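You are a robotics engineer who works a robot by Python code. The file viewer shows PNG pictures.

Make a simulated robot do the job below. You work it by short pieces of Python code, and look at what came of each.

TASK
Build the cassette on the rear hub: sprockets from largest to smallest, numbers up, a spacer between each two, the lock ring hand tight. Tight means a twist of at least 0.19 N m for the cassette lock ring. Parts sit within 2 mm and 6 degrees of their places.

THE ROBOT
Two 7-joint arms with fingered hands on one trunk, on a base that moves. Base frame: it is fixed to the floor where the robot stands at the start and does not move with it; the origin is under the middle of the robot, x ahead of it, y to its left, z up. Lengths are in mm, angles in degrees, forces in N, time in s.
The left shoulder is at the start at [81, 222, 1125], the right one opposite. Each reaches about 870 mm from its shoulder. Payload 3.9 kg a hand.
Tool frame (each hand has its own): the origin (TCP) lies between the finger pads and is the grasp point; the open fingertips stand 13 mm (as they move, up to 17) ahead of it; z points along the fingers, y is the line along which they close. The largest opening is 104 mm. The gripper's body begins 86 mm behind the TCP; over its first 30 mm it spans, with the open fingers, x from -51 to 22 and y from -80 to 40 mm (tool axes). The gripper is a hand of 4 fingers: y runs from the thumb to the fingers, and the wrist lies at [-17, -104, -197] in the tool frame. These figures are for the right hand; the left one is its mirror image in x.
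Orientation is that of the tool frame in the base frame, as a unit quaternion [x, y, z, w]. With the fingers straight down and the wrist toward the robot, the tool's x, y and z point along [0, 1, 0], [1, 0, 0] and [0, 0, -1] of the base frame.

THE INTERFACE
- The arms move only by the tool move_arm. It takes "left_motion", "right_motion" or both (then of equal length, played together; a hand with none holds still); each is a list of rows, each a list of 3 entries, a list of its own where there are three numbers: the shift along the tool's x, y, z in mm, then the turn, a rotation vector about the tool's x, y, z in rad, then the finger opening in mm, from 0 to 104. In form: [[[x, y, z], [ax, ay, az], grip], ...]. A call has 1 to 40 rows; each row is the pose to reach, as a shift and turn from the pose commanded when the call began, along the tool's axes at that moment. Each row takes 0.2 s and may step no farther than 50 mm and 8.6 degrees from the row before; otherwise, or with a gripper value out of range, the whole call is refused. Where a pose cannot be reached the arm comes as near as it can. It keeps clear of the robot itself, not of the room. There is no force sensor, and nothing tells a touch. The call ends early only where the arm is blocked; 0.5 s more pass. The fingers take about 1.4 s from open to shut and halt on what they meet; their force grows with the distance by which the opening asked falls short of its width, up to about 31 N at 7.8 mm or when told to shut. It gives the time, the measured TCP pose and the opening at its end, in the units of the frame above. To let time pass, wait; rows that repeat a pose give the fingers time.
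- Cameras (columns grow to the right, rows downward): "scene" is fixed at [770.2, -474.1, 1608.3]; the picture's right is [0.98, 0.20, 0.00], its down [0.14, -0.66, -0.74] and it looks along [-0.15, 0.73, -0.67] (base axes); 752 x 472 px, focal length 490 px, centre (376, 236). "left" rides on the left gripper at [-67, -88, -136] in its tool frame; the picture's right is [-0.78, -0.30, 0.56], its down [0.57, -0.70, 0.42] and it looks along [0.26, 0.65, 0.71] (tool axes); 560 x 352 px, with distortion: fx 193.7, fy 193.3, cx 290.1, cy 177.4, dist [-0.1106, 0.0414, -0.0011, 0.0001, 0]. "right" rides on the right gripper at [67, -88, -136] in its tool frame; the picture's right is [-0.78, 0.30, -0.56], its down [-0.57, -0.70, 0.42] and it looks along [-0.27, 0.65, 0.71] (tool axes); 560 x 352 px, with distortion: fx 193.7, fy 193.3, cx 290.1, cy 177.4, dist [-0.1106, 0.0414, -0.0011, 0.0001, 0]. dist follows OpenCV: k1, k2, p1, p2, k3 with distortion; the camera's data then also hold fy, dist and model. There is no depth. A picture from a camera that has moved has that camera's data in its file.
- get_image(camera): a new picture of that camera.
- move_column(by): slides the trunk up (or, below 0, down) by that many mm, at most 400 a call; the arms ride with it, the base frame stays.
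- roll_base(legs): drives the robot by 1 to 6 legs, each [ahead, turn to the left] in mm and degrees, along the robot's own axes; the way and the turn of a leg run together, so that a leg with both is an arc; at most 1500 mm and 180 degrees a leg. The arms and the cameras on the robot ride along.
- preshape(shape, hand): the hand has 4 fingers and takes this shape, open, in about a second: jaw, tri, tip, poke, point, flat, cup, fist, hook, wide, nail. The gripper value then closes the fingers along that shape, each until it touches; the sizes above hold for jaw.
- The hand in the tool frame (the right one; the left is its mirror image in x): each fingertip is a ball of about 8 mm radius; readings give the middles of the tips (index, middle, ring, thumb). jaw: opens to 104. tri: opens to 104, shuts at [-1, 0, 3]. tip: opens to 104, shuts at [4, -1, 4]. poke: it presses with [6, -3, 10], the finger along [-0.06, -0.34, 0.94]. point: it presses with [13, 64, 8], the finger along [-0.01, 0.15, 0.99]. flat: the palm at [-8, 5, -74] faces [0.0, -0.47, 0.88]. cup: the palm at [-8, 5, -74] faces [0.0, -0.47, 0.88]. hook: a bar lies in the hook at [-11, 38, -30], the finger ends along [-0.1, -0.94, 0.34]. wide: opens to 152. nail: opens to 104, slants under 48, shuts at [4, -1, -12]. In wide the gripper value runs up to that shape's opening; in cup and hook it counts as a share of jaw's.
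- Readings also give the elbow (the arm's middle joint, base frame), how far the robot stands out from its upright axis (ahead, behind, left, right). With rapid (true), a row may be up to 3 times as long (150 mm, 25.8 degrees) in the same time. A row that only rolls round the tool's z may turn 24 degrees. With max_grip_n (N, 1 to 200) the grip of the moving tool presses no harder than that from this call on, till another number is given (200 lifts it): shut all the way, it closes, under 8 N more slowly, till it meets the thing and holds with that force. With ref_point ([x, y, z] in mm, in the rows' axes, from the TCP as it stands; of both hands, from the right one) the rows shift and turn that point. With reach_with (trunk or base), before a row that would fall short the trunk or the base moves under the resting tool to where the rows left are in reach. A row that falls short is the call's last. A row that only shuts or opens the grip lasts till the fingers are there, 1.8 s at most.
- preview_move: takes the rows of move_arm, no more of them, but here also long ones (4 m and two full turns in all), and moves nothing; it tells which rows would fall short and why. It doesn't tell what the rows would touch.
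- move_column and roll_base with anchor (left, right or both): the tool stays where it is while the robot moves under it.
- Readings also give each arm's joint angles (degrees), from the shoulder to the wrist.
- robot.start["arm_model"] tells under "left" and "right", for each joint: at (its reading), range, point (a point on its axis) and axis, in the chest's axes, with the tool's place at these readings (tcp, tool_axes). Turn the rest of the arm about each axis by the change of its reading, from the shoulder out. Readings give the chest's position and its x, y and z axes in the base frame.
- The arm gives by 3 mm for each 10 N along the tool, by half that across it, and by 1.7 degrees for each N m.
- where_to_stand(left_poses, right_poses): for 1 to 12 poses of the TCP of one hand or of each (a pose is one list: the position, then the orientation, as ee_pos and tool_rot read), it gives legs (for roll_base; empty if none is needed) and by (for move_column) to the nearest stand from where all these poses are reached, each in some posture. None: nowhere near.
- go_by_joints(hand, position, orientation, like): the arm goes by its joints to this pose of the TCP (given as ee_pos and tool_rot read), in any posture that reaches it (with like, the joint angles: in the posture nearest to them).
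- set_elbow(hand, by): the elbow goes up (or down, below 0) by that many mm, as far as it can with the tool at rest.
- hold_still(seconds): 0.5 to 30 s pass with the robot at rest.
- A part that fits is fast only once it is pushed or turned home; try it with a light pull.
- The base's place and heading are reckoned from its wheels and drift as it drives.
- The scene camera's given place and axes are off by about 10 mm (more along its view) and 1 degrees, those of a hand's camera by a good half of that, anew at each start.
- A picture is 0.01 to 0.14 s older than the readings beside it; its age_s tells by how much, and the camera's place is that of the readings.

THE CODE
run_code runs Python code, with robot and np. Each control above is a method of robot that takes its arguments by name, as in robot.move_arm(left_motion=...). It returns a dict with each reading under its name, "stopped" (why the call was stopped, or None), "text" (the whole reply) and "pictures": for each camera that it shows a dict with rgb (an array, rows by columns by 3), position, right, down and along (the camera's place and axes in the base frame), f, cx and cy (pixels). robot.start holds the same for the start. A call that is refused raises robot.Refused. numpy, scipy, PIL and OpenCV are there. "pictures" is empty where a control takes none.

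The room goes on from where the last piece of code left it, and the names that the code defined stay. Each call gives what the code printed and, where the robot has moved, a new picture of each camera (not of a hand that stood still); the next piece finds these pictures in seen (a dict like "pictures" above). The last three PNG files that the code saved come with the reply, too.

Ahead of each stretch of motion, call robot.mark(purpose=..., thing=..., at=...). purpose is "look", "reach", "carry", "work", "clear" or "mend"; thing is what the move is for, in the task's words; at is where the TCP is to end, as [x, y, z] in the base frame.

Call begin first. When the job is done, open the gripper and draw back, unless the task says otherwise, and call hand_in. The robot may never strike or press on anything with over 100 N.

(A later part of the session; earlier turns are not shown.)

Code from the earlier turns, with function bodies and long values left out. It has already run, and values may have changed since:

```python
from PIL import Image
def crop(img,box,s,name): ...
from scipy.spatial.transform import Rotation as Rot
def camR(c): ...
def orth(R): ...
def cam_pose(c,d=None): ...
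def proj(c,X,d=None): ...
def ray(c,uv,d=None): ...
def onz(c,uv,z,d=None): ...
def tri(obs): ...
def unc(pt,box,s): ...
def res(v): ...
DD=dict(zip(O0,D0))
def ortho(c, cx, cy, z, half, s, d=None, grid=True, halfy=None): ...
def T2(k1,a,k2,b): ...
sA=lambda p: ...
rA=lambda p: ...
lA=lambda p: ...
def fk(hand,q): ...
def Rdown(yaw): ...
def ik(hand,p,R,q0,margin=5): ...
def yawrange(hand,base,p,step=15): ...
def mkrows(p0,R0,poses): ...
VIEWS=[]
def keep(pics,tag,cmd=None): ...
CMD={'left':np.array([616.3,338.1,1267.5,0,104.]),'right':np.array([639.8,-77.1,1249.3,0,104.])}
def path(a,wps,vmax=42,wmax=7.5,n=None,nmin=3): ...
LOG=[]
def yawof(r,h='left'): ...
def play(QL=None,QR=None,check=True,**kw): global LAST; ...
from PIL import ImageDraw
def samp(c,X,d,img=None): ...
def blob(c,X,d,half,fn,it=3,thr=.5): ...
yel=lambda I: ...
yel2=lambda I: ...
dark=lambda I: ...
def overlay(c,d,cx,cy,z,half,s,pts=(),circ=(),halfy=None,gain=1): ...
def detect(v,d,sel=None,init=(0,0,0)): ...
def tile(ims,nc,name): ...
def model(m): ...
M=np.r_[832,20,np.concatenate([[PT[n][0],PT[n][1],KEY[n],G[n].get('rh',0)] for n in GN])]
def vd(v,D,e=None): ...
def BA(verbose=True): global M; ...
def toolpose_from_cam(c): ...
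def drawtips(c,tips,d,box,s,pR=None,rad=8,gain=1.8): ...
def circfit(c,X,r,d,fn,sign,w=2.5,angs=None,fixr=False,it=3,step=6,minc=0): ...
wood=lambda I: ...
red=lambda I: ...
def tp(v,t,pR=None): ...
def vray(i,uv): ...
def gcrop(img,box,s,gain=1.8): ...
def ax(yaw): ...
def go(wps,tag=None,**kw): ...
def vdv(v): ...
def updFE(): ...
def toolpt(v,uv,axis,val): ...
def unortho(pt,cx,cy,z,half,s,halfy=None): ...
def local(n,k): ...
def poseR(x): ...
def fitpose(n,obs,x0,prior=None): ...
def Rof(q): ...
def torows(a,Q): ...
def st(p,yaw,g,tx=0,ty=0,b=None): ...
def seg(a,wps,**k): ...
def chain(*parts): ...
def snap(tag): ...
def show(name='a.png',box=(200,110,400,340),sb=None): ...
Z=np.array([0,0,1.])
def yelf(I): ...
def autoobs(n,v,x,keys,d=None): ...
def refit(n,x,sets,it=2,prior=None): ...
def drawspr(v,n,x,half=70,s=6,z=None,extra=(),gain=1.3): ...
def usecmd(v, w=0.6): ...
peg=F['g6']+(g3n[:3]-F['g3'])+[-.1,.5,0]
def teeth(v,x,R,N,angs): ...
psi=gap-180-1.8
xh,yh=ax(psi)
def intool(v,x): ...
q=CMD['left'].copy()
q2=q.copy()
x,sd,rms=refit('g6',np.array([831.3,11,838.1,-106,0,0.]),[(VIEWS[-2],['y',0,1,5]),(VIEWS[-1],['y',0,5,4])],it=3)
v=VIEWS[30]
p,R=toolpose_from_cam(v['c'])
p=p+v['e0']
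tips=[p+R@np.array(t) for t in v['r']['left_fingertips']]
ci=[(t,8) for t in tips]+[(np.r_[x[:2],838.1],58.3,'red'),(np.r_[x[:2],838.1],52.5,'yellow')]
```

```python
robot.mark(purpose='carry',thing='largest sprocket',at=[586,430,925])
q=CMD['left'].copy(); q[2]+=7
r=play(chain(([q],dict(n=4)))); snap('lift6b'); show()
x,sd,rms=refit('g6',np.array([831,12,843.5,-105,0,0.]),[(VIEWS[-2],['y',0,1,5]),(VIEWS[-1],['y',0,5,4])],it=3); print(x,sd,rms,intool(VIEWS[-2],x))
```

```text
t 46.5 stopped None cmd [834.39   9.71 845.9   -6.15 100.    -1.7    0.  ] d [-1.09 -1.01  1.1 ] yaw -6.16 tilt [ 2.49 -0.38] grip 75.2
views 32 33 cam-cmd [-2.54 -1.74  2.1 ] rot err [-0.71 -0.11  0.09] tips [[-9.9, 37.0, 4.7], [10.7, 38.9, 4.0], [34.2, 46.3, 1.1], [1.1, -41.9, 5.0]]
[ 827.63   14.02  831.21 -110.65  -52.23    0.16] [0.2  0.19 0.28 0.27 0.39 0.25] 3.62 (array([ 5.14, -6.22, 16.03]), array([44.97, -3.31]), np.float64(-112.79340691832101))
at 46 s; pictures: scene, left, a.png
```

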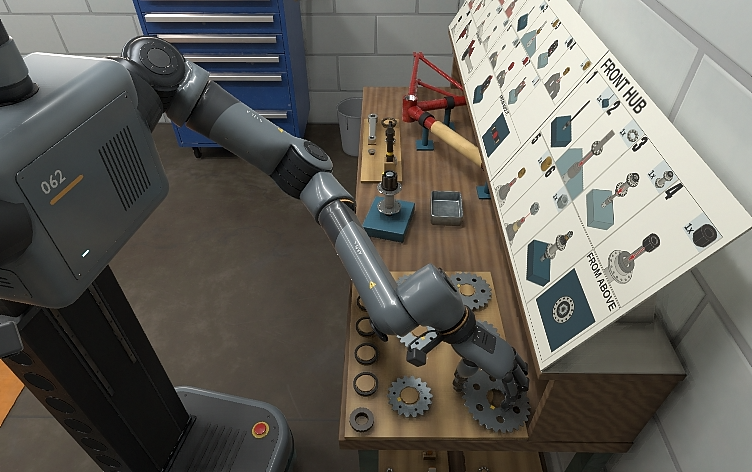

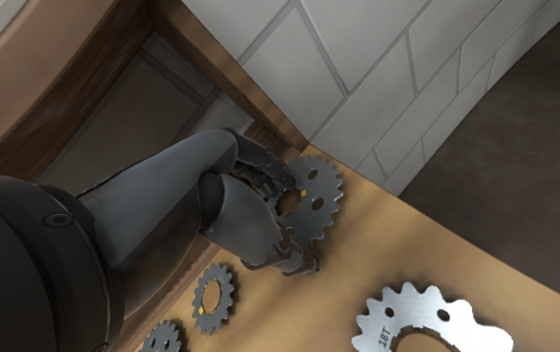

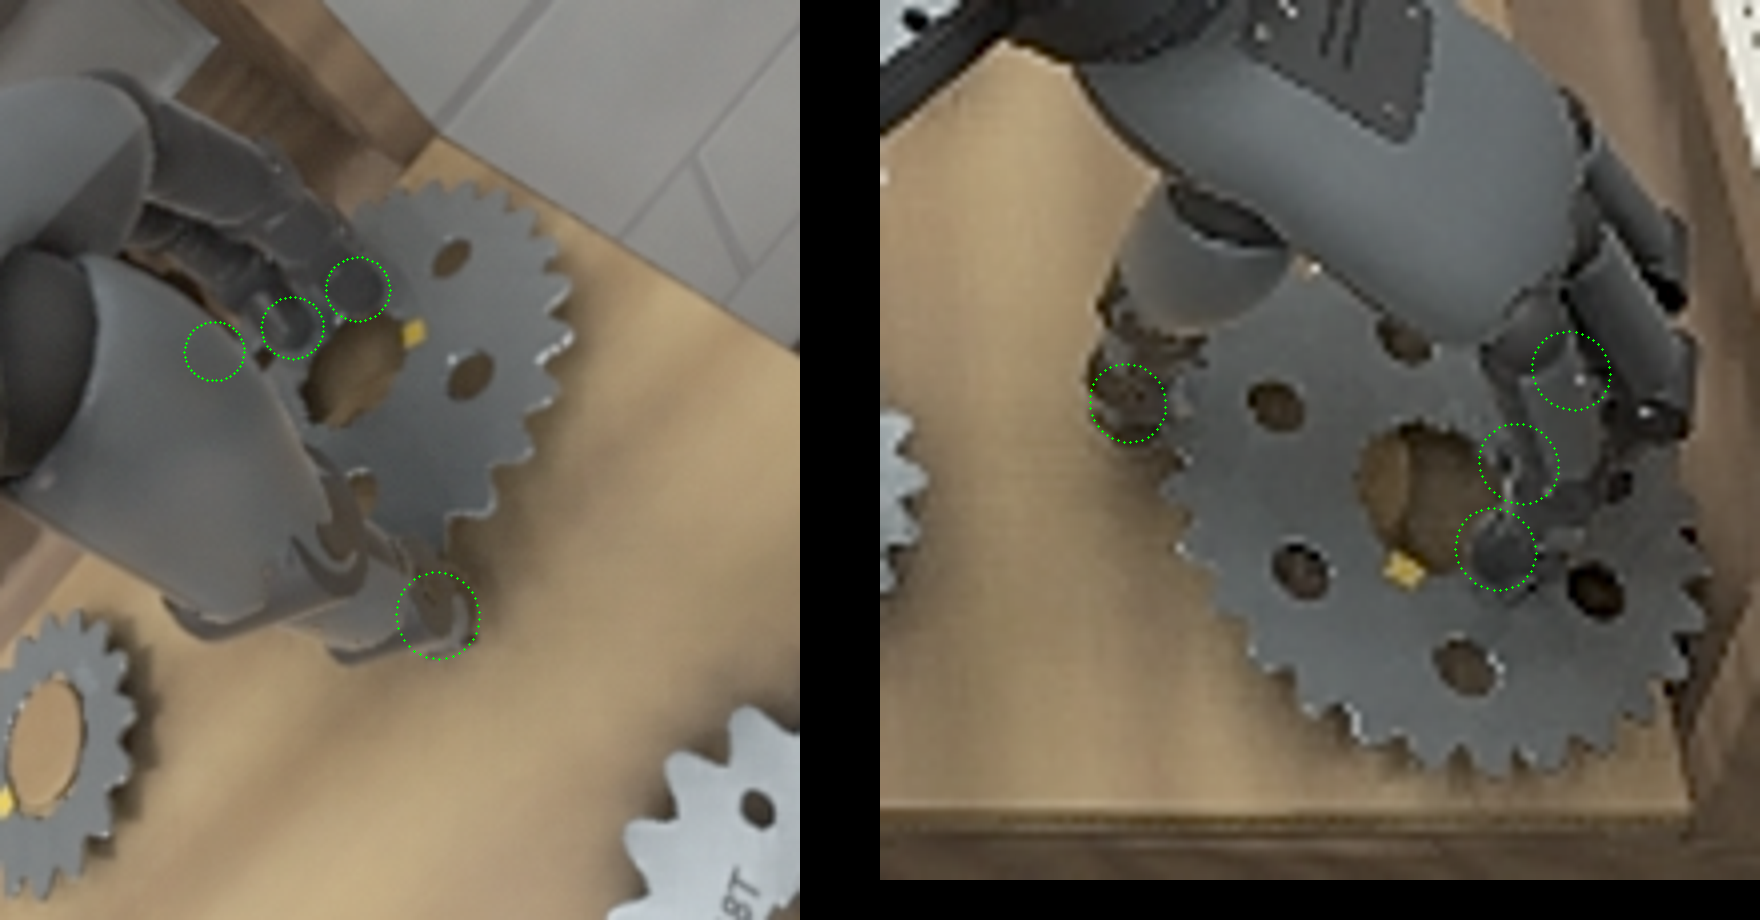

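```python
def sideview(c,d,p,R,xt,box,s=8,gain=1.8):
    y0,y1,z0,z1=box; ys=y0+(np.arange(int((y1-y0)*s))+.5)/s; zs=z0+(np.arange(int((z1-z0)*s))+.5)/s
    Zz,Y=np.meshgrid(zs,ys,indexing='ij'); X=p+np.stack([np.full(Y.shape,xt),Y,Zz],-1)@R.T
    a=np.clip(samp(c,X,d),0,255); im=Image.fromarray((255*(a/255)**(1/gain)).astype(np.uint8)); D=ImageDraw.Draw(im)
    for y in range(int(np.ceil(y0/20)*20),int(y1),20):
        for z in range(int(np.ceil(z0/20)*20),int(z1),20):
            u,w=(y-y0)*s,(z-z0)*s; D.ellipse([u-1.5,w-1.5,u+1.5,w+1.5],fill='red' if z==0 or y==0 else 'yellow')
    return im
bx=(-100,100,-100,25)
ims=[sideview(VIEWS[0]['c'],DD['scene'],np.array([476.2,338,1147.8]),Rdown(0),-13,bx,4),sideview(VIEWS[3]['c'],DD['scene'],np.array([616,338.5,1267.5]),Rdown(0),-13,bx,4)]
for i in (10,28,30,32):
    v=VIEWS[i]; p,R=toolpose_from_cam(v['c']); ims.append(sideview(v['c'],DD['left'],p,R,-12,bx,4,2.2))
tile(ims,2,'a.png')
l=robot.get_image(camera='left')['pictures']['left']; s=robot.get_image(camera='scene')['pictures']['scene']
tile([overlay(l,DD['left'],845,10,836,80,5,gain=1.4),overlay(s,DD['scene'],845,10,836,80,5,gain=1.4)],2,'b.png')
```

```text
at 46 s; pictures: a.png, b.png
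```

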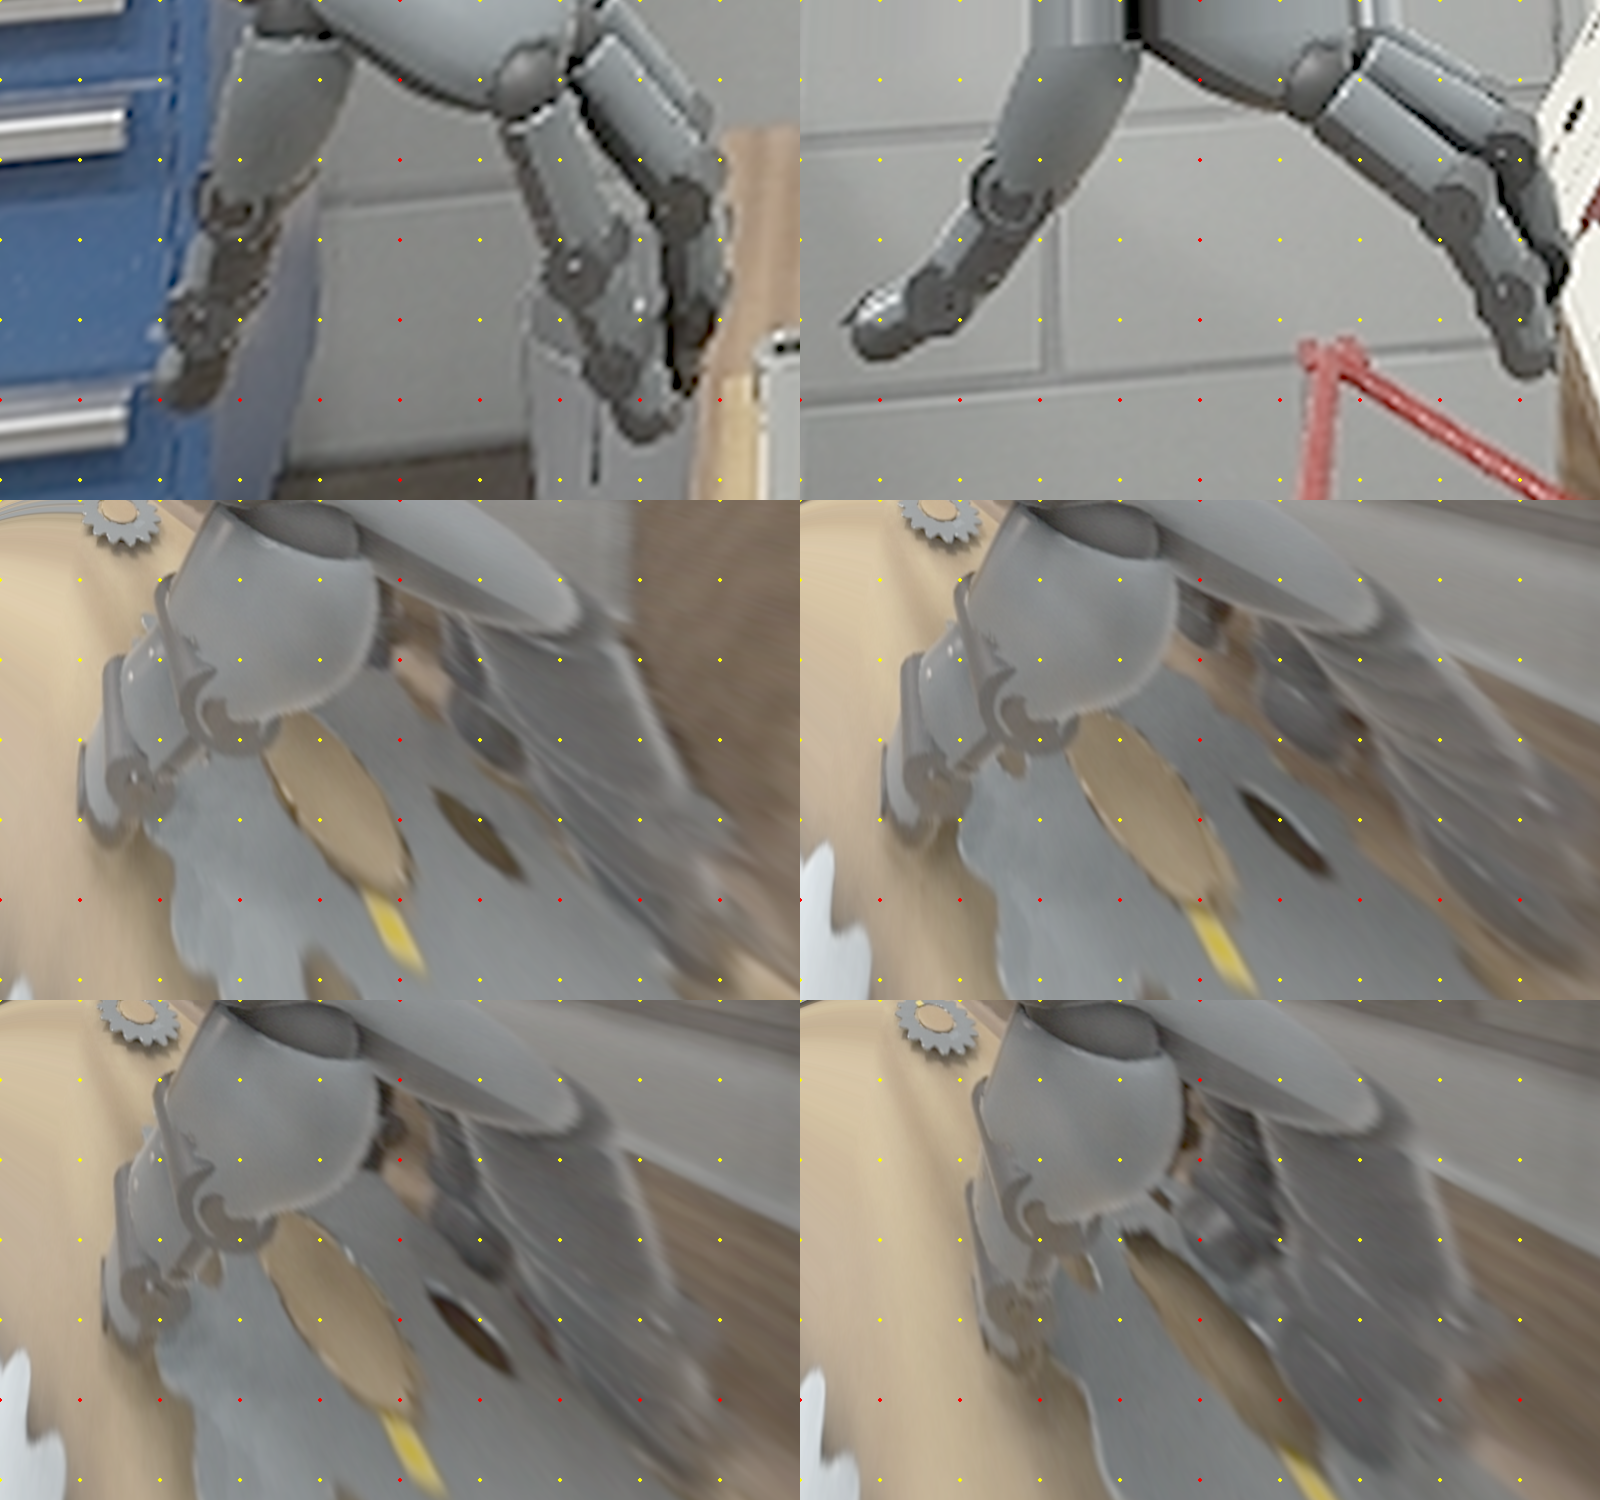

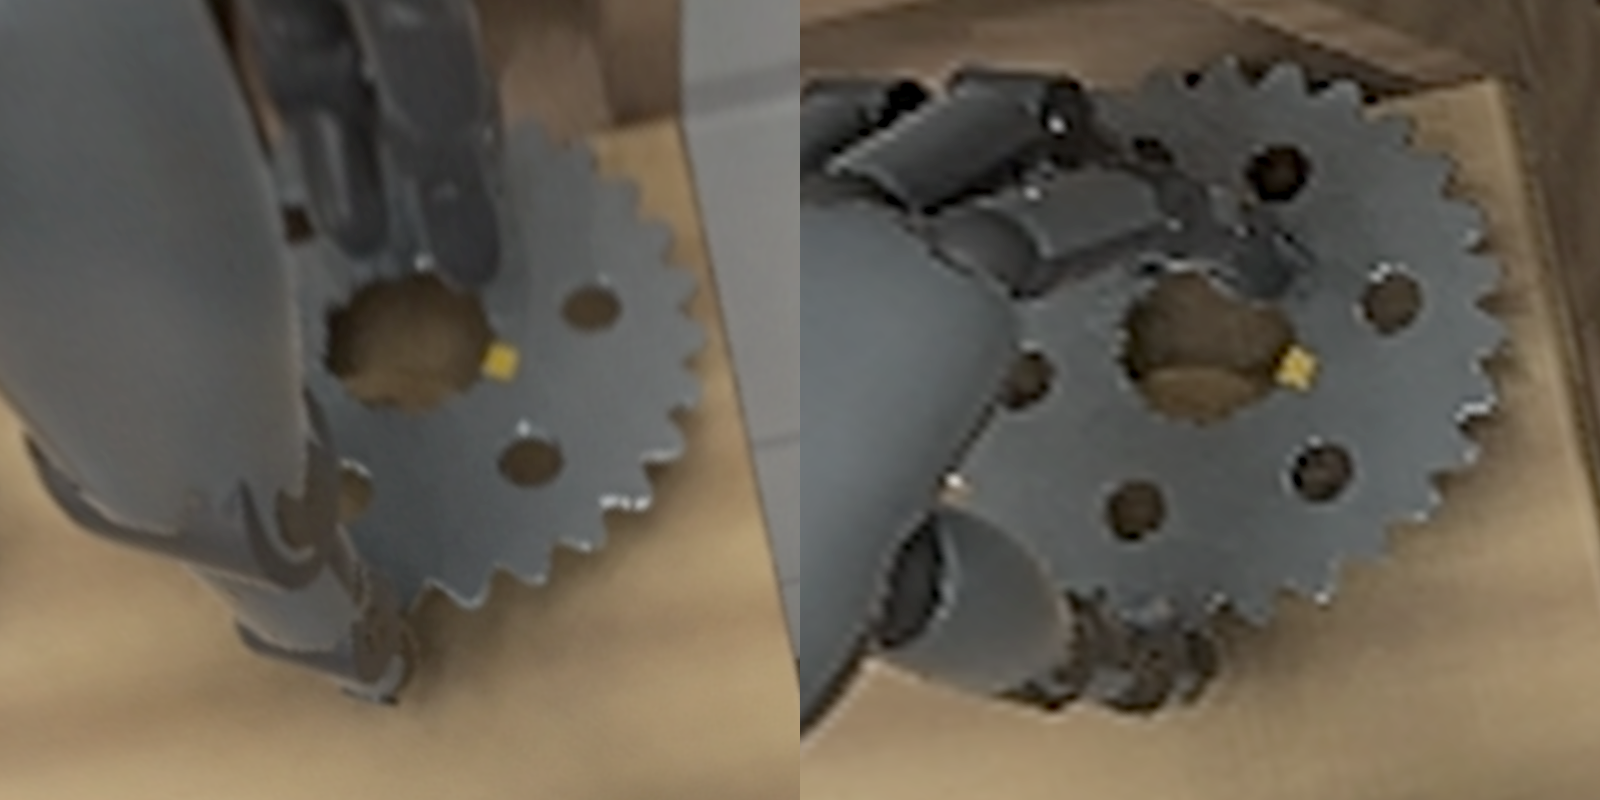

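```python
obs=[]
for c,d,pts in [(l,vdv(VIEWS[32]),{'y':(501,361),0:(591,308),5:(531,462)}),(s,DD['scene'],{'y':(497,368),0:(592,301),1:(478,174),5:(522,472),4:(336,510),3:(222,378)})]:
    for k,p in pts.items():
        X=unortho(p,845,10,836,80,5); obs.append((c,d,k,proj(c,X,DD['left'] if c is l else d)[0]))
x,sd,rms=fitpose('g6',obs,np.array([856,8,836,-101,0,10.])); print(x,sd,rms)
X6=x
g3n,_,_=refit('g3',np.array([713.8,-19.5,M[0],-148,0,0]),[(VIEWS[33],['y',0,1,2,3,4,5])],it=3,prior=np.array([10,10,.01,10,.01,.01])); print(g3n)
print(peg, x[:3]+poseR(x)@np.array([0,0,0]))
for az in (174,-6):
    U=poseR(x)@Rot.from_euler('z',az-x[3],degrees=True).apply([1,0,0]); print(az,[x[:3]+r_*U for r_ in (22,55)])
p,R=toolpose_from_cam(VIEWS[32]['c']); print([p+VIEWS[32]['e0']+R@np.array(t) for t in VIEWS[32]['r']['left_fingertips']])
```

```text
[ 856.74    7.64  837.54 -107.46    1.92    8.2 ] [0.15 0.13 0.32 0.24 0.51 0.48] 0.1699695806271088
[ 713.7   -19.57  838.14 -147.78   -0.      0.  ]
[830.21  10.61   0.  ] [856.74   7.64 837.54]
174 [array([835.09,   9.89, 840.74]), array([802.61,  13.26, 845.54])]
-6 [array([878.39,   5.4 , 834.35]), array([910.87,   2.03, 829.55])]
[array([868.44,  -5.55, 844.38]), array([872.54,  14.72, 845.12]), array([882.32,  37.3 , 848.28]), array([791.29,  13.95, 840.74])]
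at 46 s; pictures: none, as the robot has not moved
```

```python
robot.mark(purpose='mend',thing='largest sprocket',at=[812,18,850])
BIAS=np.array([-2.2,-.4,-.6])
c0=np.r_[X6[:2],0]; u=(peg-c0)/np.linalg.norm(peg-c0); ball=Rdown(psi)@np.array([-6.5,-2.0,0]); p1=c0+22*u
q=CMD['left'].copy(); q[2]=856; q[4]=112
r=play(chain(([q,st(p1-ball+868*Z,psi,112)],dict(vmax=10))))
r=robot.preshape(shape='poke',hand='left'); LAST=r; CMD['left'][4]=104
snap('poke4'); show()
```

```text
t 47.9 stopped None cmd [839.76  16.74 868.6   -6.15 112.    -0.     0.  ] d [-2.36 -0.24 -1.1 ] yaw -6.16 tilt [-0.01 -0.16] grip 110.5
views 34 35 cam-cmd [-1.82 -0.77 -0.07] rot err [-0.04 -0.03  0.08] tips [[-5.4, -7.0, -0.5], [11.5, -2.2, -40.3], [30.3, -6.9, -50.6], [-18.3, 2.9, -34.2]]
at 50 s; pictures: scene, left, a.png
```

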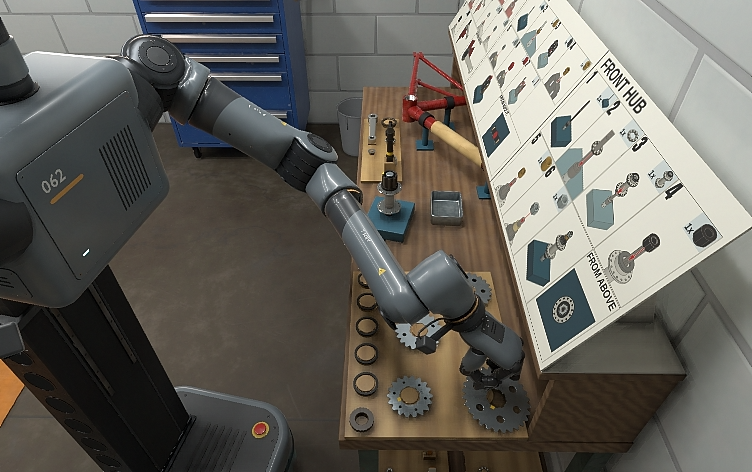

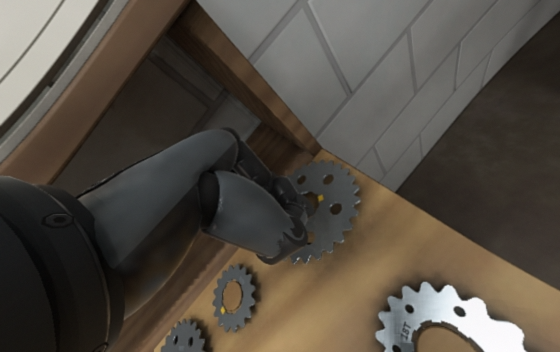

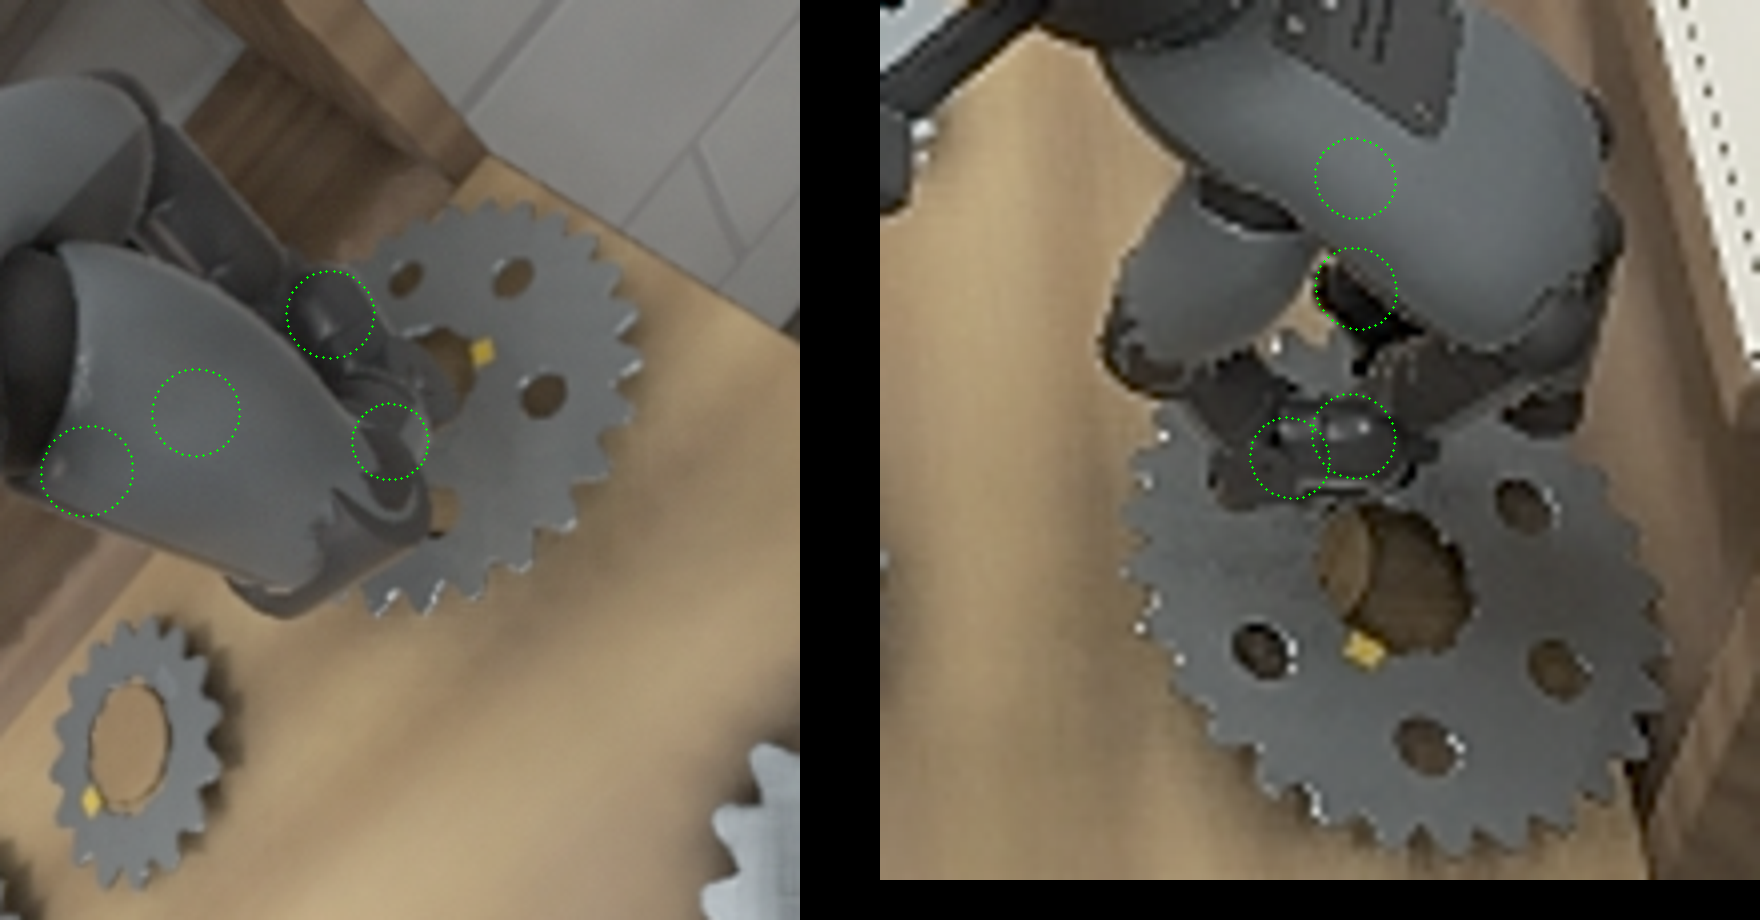

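```python
usecmd(VIEWS[34])
x,sd,rms=refit('g6',X6.copy(),[(VIEWS[34],['y',0,1,5]),(VIEWS[35],['y',0,1,5,4])],it=3); print(x,rms)
assert np.linalg.norm(x[:2]-X6[:2])<4 and rms<.6
c0=np.r_[x[:2],0]; u=(peg-c0)/np.linalg.norm(peg-c0); ball=Rdown(psi)@np.array([-6.5,-2.0,0]); p1=c0+23*u; p2=peg+27*u
a=st(p1-ball+849.7*Z,psi,104); b=st(p2-ball+849.7*Z,psi,104)
r=play(chain(([a],dict(vmax=6)),([b],dict(vmax=4)))); snap('poke5')
tile([overlay(VIEWS[i]['c'],vdv(VIEWS[i]),830,11,838,62,7,gain=1.3) for i in (-2,-1)],2,'a.png')
```

```text
[ 857.07    8.11  838.9  -107.46    4.13    9.29] 0.27
t 53.2 stopped None cmd [808.21  19.77 850.3   -6.15 104.     0.     0.  ] d [-2.51  1.13 -0.1 ] yaw -6.16 tilt [ 0.15 -0.17] grip 0.0
views 36 37 cam-cmd [-3.63 -0.83  1.11] rot err [-0.06 -0.08  0.08] tips [[-5.4, -7.0, -0.5], [11.4, -3.4, -46.5], [29.6, -6.8, -53.9], [-17.9, 2.9, -32.7]]
at 53 s; pictures: scene, left, a.png
```

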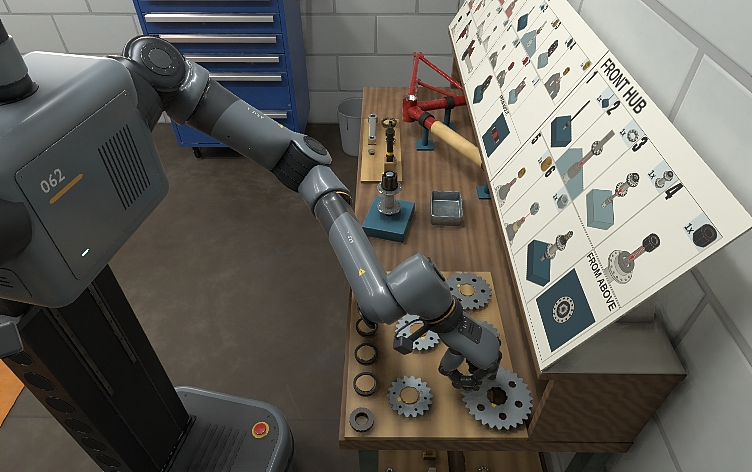

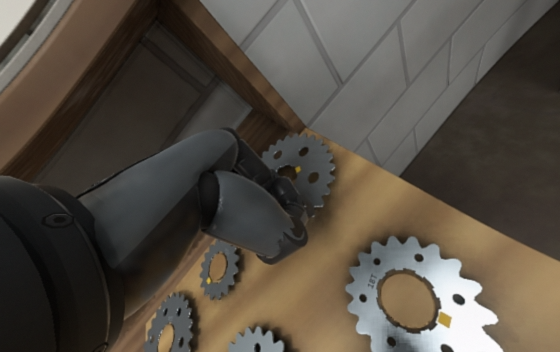

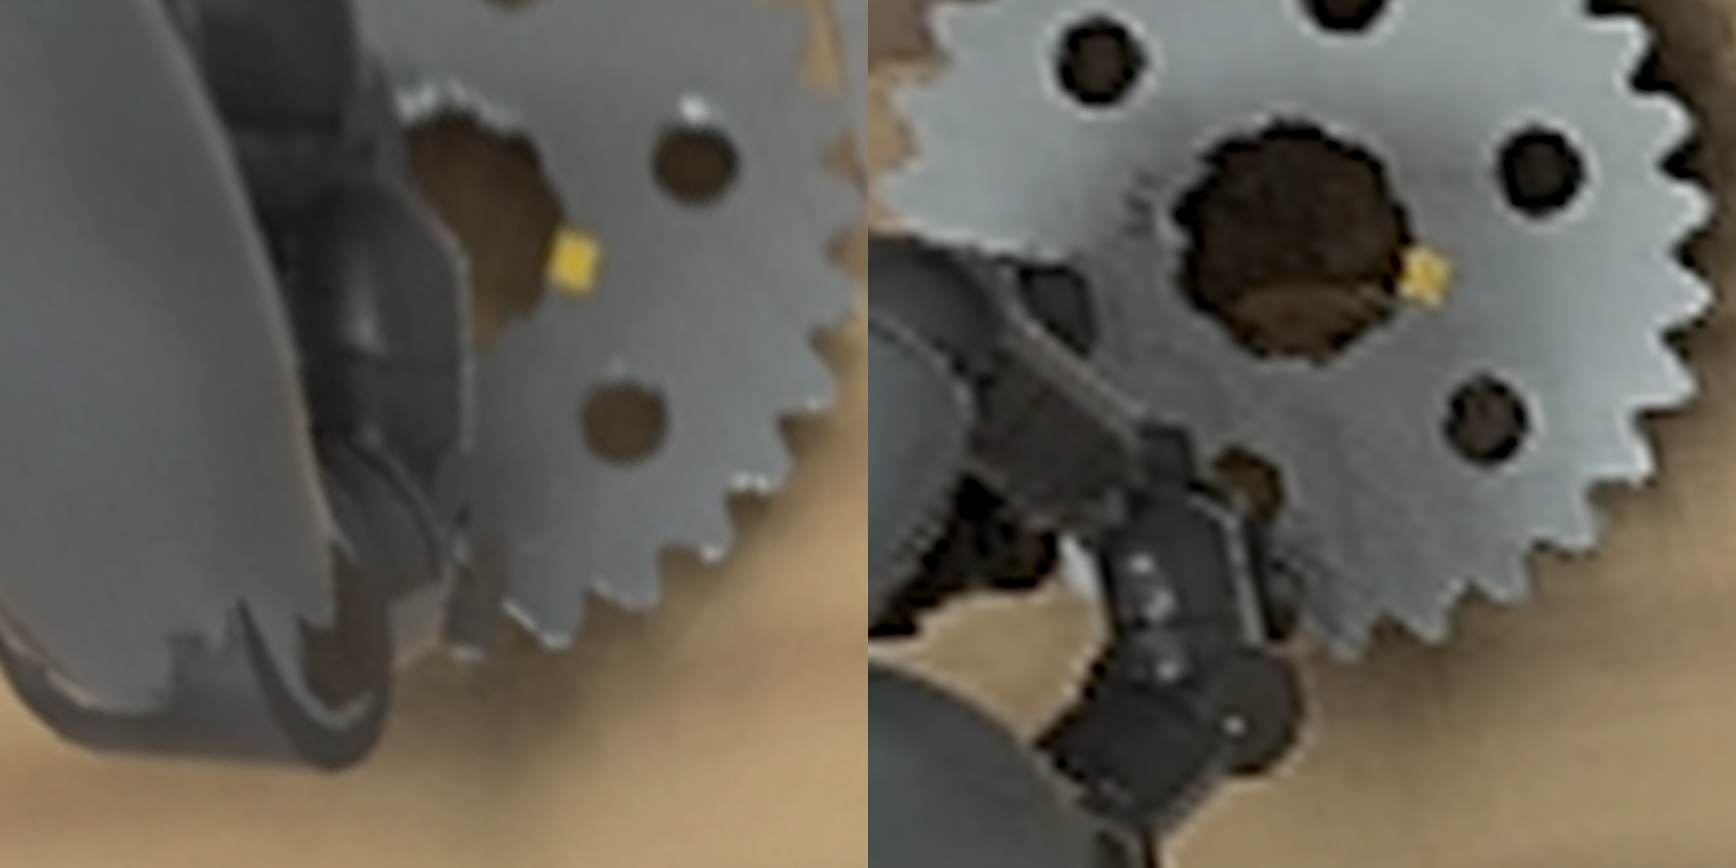

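```python
usecmd(VIEWS[36])
x,sd,rms=refit('g6',np.array([856.5,8,839.5,-107.5,0,3.]),[(VIEWS[36],['y',0,5]),(VIEWS[37],['y',0,1,2,5])],it=3); print(x,sd,rms)
v=VIEWS[36]; p,R=toolpose_from_cam(v['c']); p=p+v['e0']; t=p+R@np.array(v['r']['left_fingertips'][0]); n=poseR(x)[:,2]
print(p,t,'tip above plate',(t-x[:3])@n,'radius',np.linalg.norm((t-x[:3])[:2]))
X6=x; show()
```

```text
[ 856.44    9.13  842.98 -104.79    4.17   -4.38] [0.16 0.13 0.38 0.26 0.72 0.61] 0.45
[805.66  19.59 850.14] [798.12  14.98 850.64] tip above plate 11.64434761562239 radius 58.61902376660576
at 53 s; pictures: a.png
```

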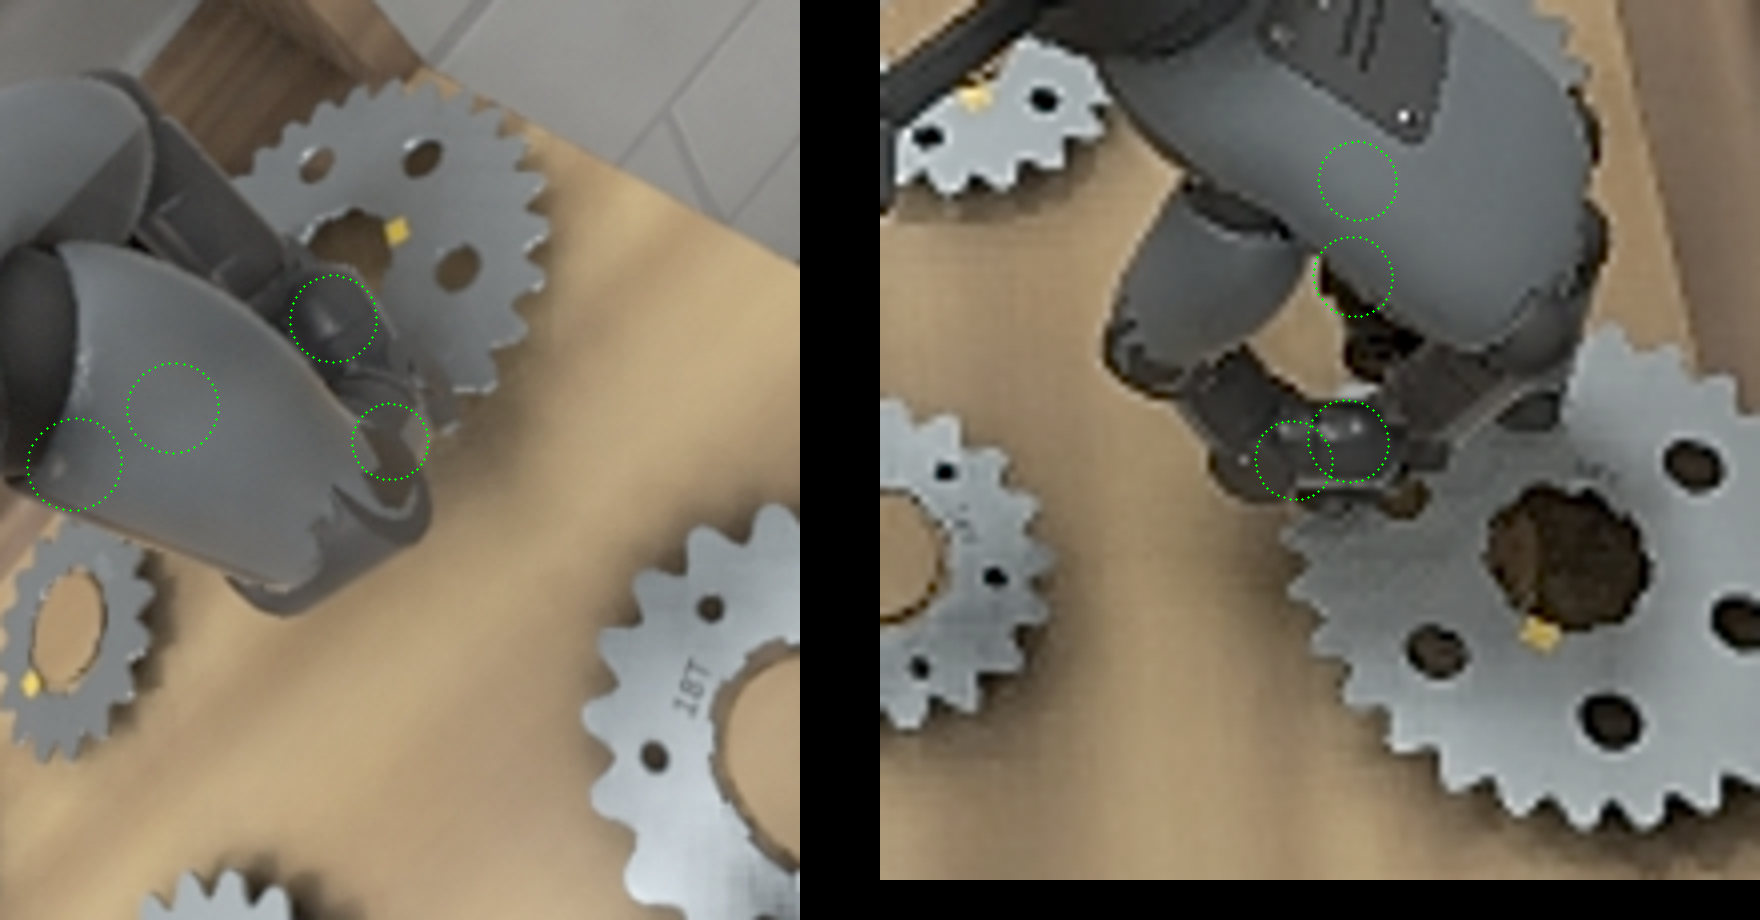

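```python
q=CMD['left'].copy(); q[2]=862; q[0]+=4
r=play(chain(([q,st(np.array([828,10,872.]),psi,104,-2)],dict(vmax=12))))
r=robot.preshape(shape='wide',hand='left'); LAST=r; CMD['left'][4]=150
c0=np.array([856.8,8.0,0]); u=(peg-c0)/np.linalg.norm(peg-c0); p1=c0+21*u
Rt=Rof(np.array([0,0,0,psi,0,-4,0])); th=Rt@np.array([0,-45,4.5])
a=st(p1+856*Z-th,psi,74,-4); print(a)
q=CMD['left'].copy(); q[4]=74
r=play(chain((q,None),([a],dict(vmax=14)))); snap('thumb0'); show()
```

```text
t 55.8 stopped None cmd [830.2   10.4  872.6   -6.15 104.    -2.     0.  ] d [-0.2 -0.3  0.1] yaw -6.16 tilt [ 1.86 -0.18] grip 0.0
[882.42   5.68 864.23  -6.15  74.    -4.     0.  ]
t 60.0 stopped None cmd [882.42   5.68 864.23  -6.15  74.    -4.     0.  ] d [-0.92 -1.18  0.27] yaw -6.24 tilt [ 3.86 -0.54] grip 72.2
views 38 39 cam-cmd [-3.56 -0.67  0.78] rot err [ 0.24 -0.05  0.02] tips [[-10.8, 44.0, 3.8], [11.1, 44.8, 4.6], [32.8, 44.7, -0.3], [-0.2, -45.6, 3.5]]
at 60 s; pictures: scene, left, a.png
```

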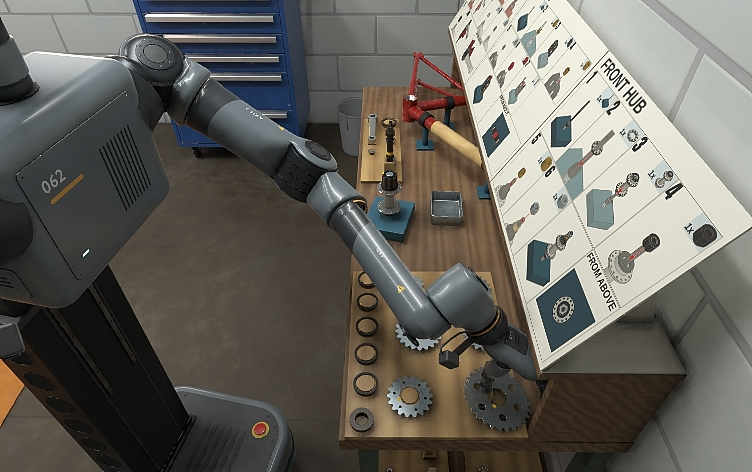

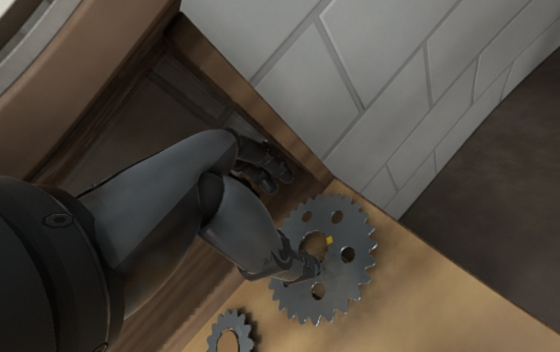

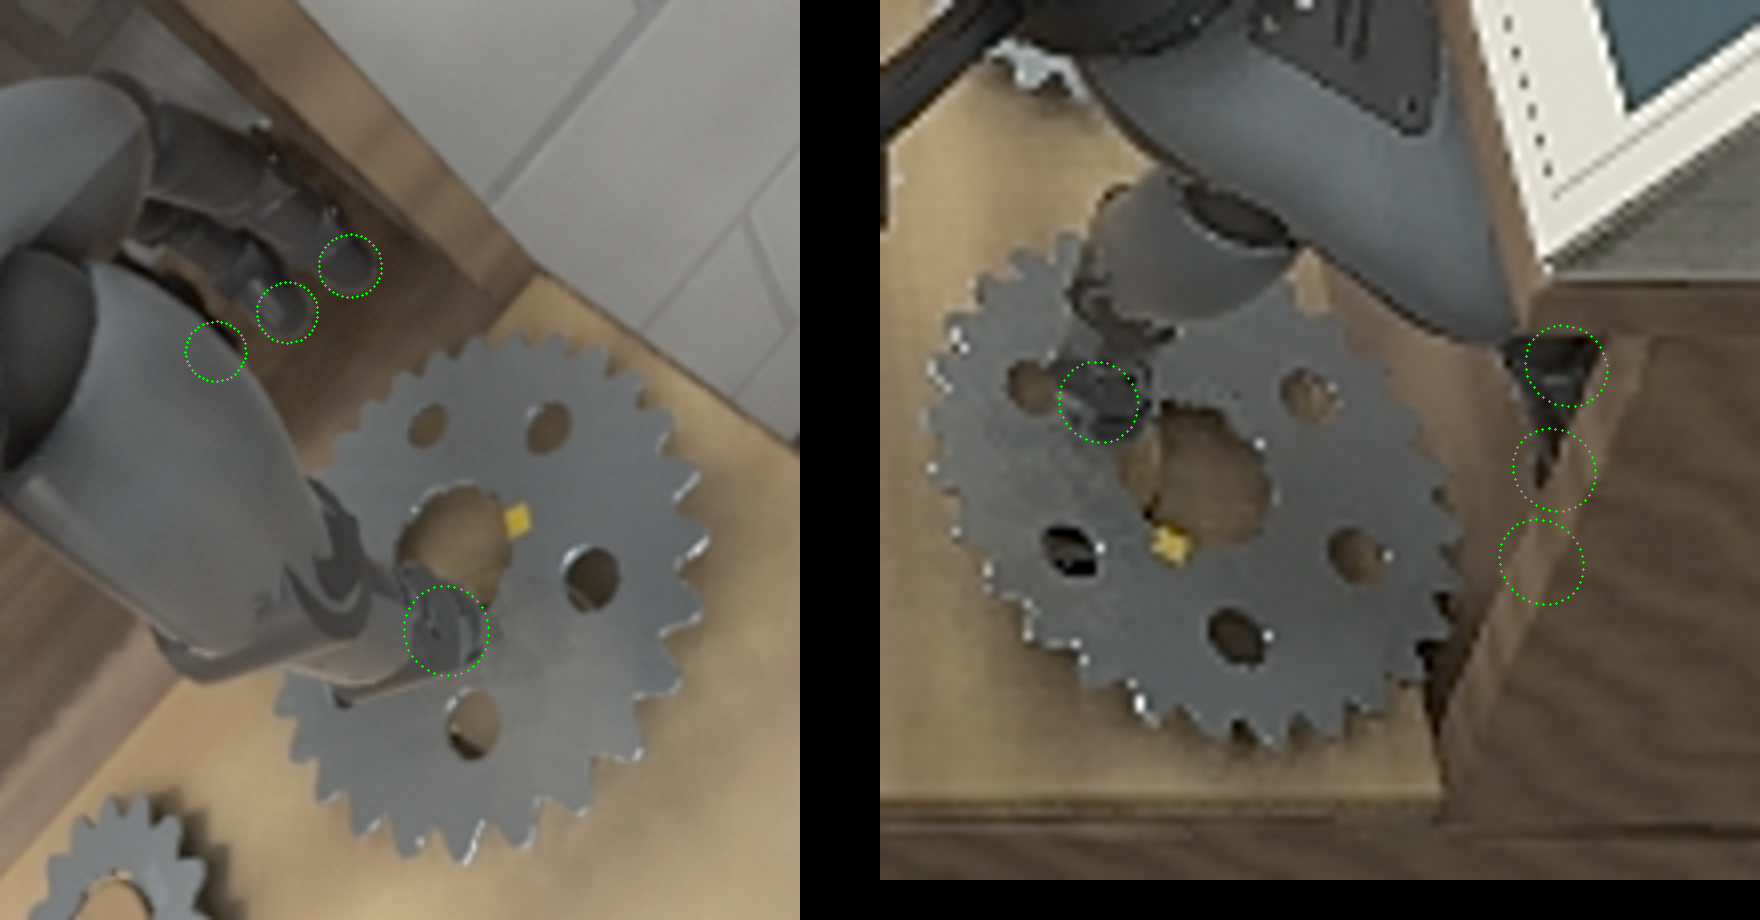

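```python
usecmd(VIEWS[38])
x,sd,rms=refit('g6',np.array([856.8,8,838.3,-107,2,9.]),[(VIEWS[38],['y',0,1,2]),(VIEWS[39],['y',0,1,2,4,5])],it=3); print(x,rms)
assert np.linalg.norm(x[:2]-c0[:2])<4
c0=np.r_[x[:2],0]; u=(peg-c0)/np.linalg.norm(peg-c0); p1=c0+21.5*u; p2=peg+26*u
th=Rt@np.array([0,-45.3,4.0])
a=st(p1+846.8*Z-th,psi,74,-4); b=st(p2+846.8*Z-th,psi,74,-4)
r=play(chain(([a],dict(vmax=5)),([b],dict(vmax=4)))); snap('thumb1')
tile([overlay(VIEWS[i]['c'],vdv(VIEWS[i]),830,11,838,62,7,gain=1.3) for i in (-2,-1)],2,'a.png')
```

```text
[ 856.99   10.66  837.21 -101.08   -1.62   14.07] 0.82
t 63.0 stopped None cmd [851.06   6.15 854.55  -6.15  74.    -4.     0.  ] d [-1.66 -0.65  1.95] yaw -6.08 tilt [ 3.78 -0.61] grip 74.8
views 40 41 cam-cmd [-2.94 -1.44  1.62] rot err [ 0.35 -0.27 -0.04] tips [[-10.8, 44.0, 3.8], [11.1, 44.8, 4.6], [32.8, 44.7, -0.3], [-0.5, -47.2, 2.6]]
at 63 s; pictures: scene, left, a.png
```

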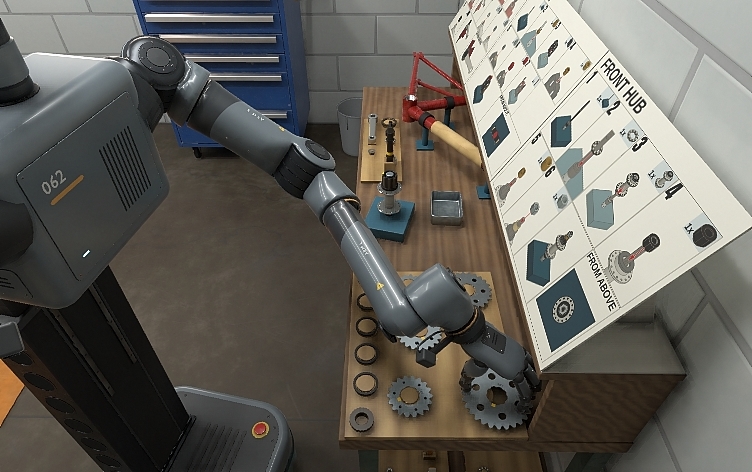

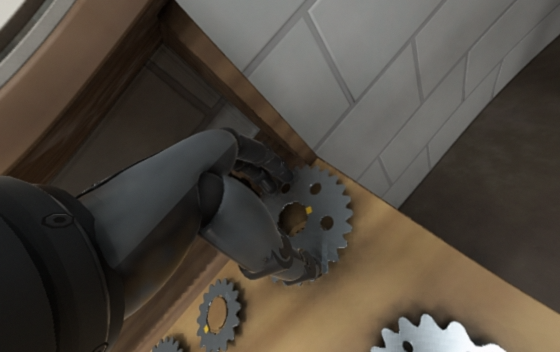

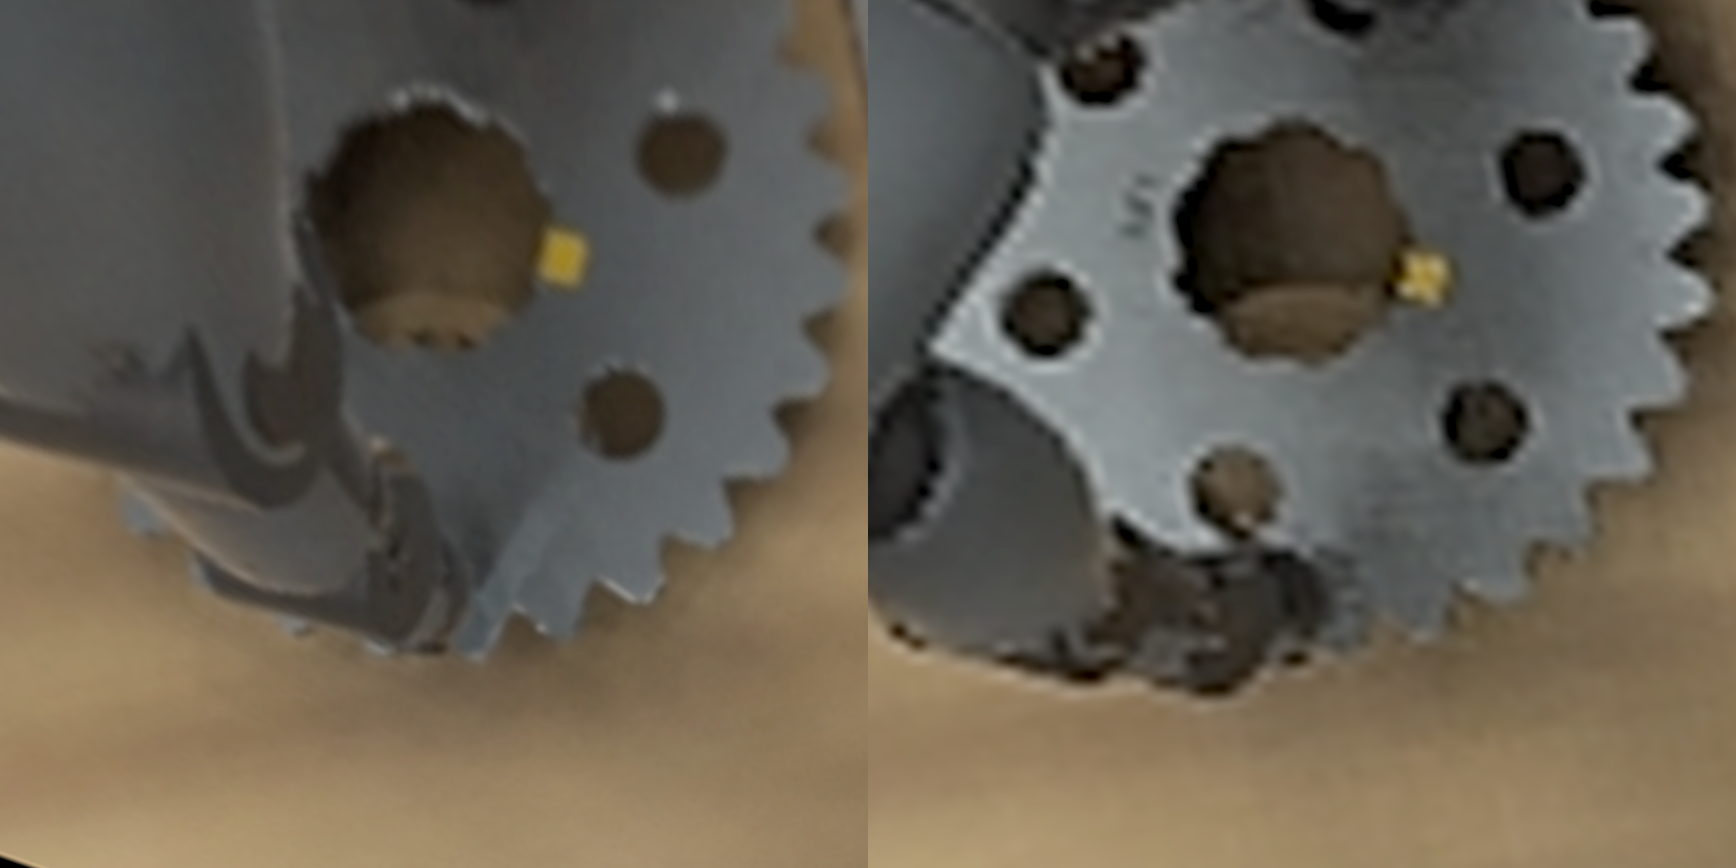

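```python
usecmd(VIEWS[40],.0)
x,sd,rms=refit('g6',np.array([856.8,8,840.1,-107,0,0.]),[(VIEWS[40],['y',0,5]),(VIEWS[41],['y',0,3,4,5])],it=3); print(x,rms)
c0=np.r_[x[:2],0]; u=(peg-c0)/np.linalg.norm(peg-c0); print(np.degrees(np.arctan2(-u[1],-u[0])))
def at(pt,tp_,yaw,g,tx=0,ty=0): return st(np.array(pt)-Rof(np.array([0,0,0,yaw,0,tx,ty]))@np.array(tp_,float),yaw,g,tx,ty)
BIAS=np.array([-2.2,-.5,-.3])
T=c0+49.5*u+849.4*Z; tt=[0,-57,2.5]
a=at(T,tt,psi,74,-4); b=a.copy(); b[4]=98; c=at(T,tt,psi,98,4.9)
print(a,c)
r=play(chain(([a],dict(vmax=6)),(b,None),(b,None),([c],dict(n=5)))); snap('thumb2'); show()
v=VIEWS[-2]; p,R=toolpose_from_cam(v['c']); p=p+v['e0']; print(np.array([p+R@np.array(t) for t in r['left_fingertips']]))
```

```text
[ 856.3     9.98  842.62 -103.64    0.93   -2.69] 0.25
-1.380420391898184
[865.38   5.6  856.17  -6.15  74.    -4.     0.  ] [865.69   5.57 847.32  -6.15  98.     4.9    0.  ]
t 70.5 stopped None cmd [865.69   5.57 847.32  -6.15  98.     4.9    0.  ] d [-0.69 -0.37  0.08] yaw -6.24 tilt [-4.75  0.66] grip 103.8
views 42 43 cam-cmd [-2.91 -1.24  1.11] rot err [-0.04  0.1   0.15] tips [[-12.3, 56.2, 3.9], [12.0, 57.3, 4.6], [34.8, 56.4, 0.6], [-1.5, -52.9, 1.7]]
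[[917.87 -13.57 839.25]
 [921.57  10.47 838.49]
 [923.53  33.19 842.59]
 [811.19   9.08 850.7 ]]
at 71 s; pictures: scene, left, a.png
```

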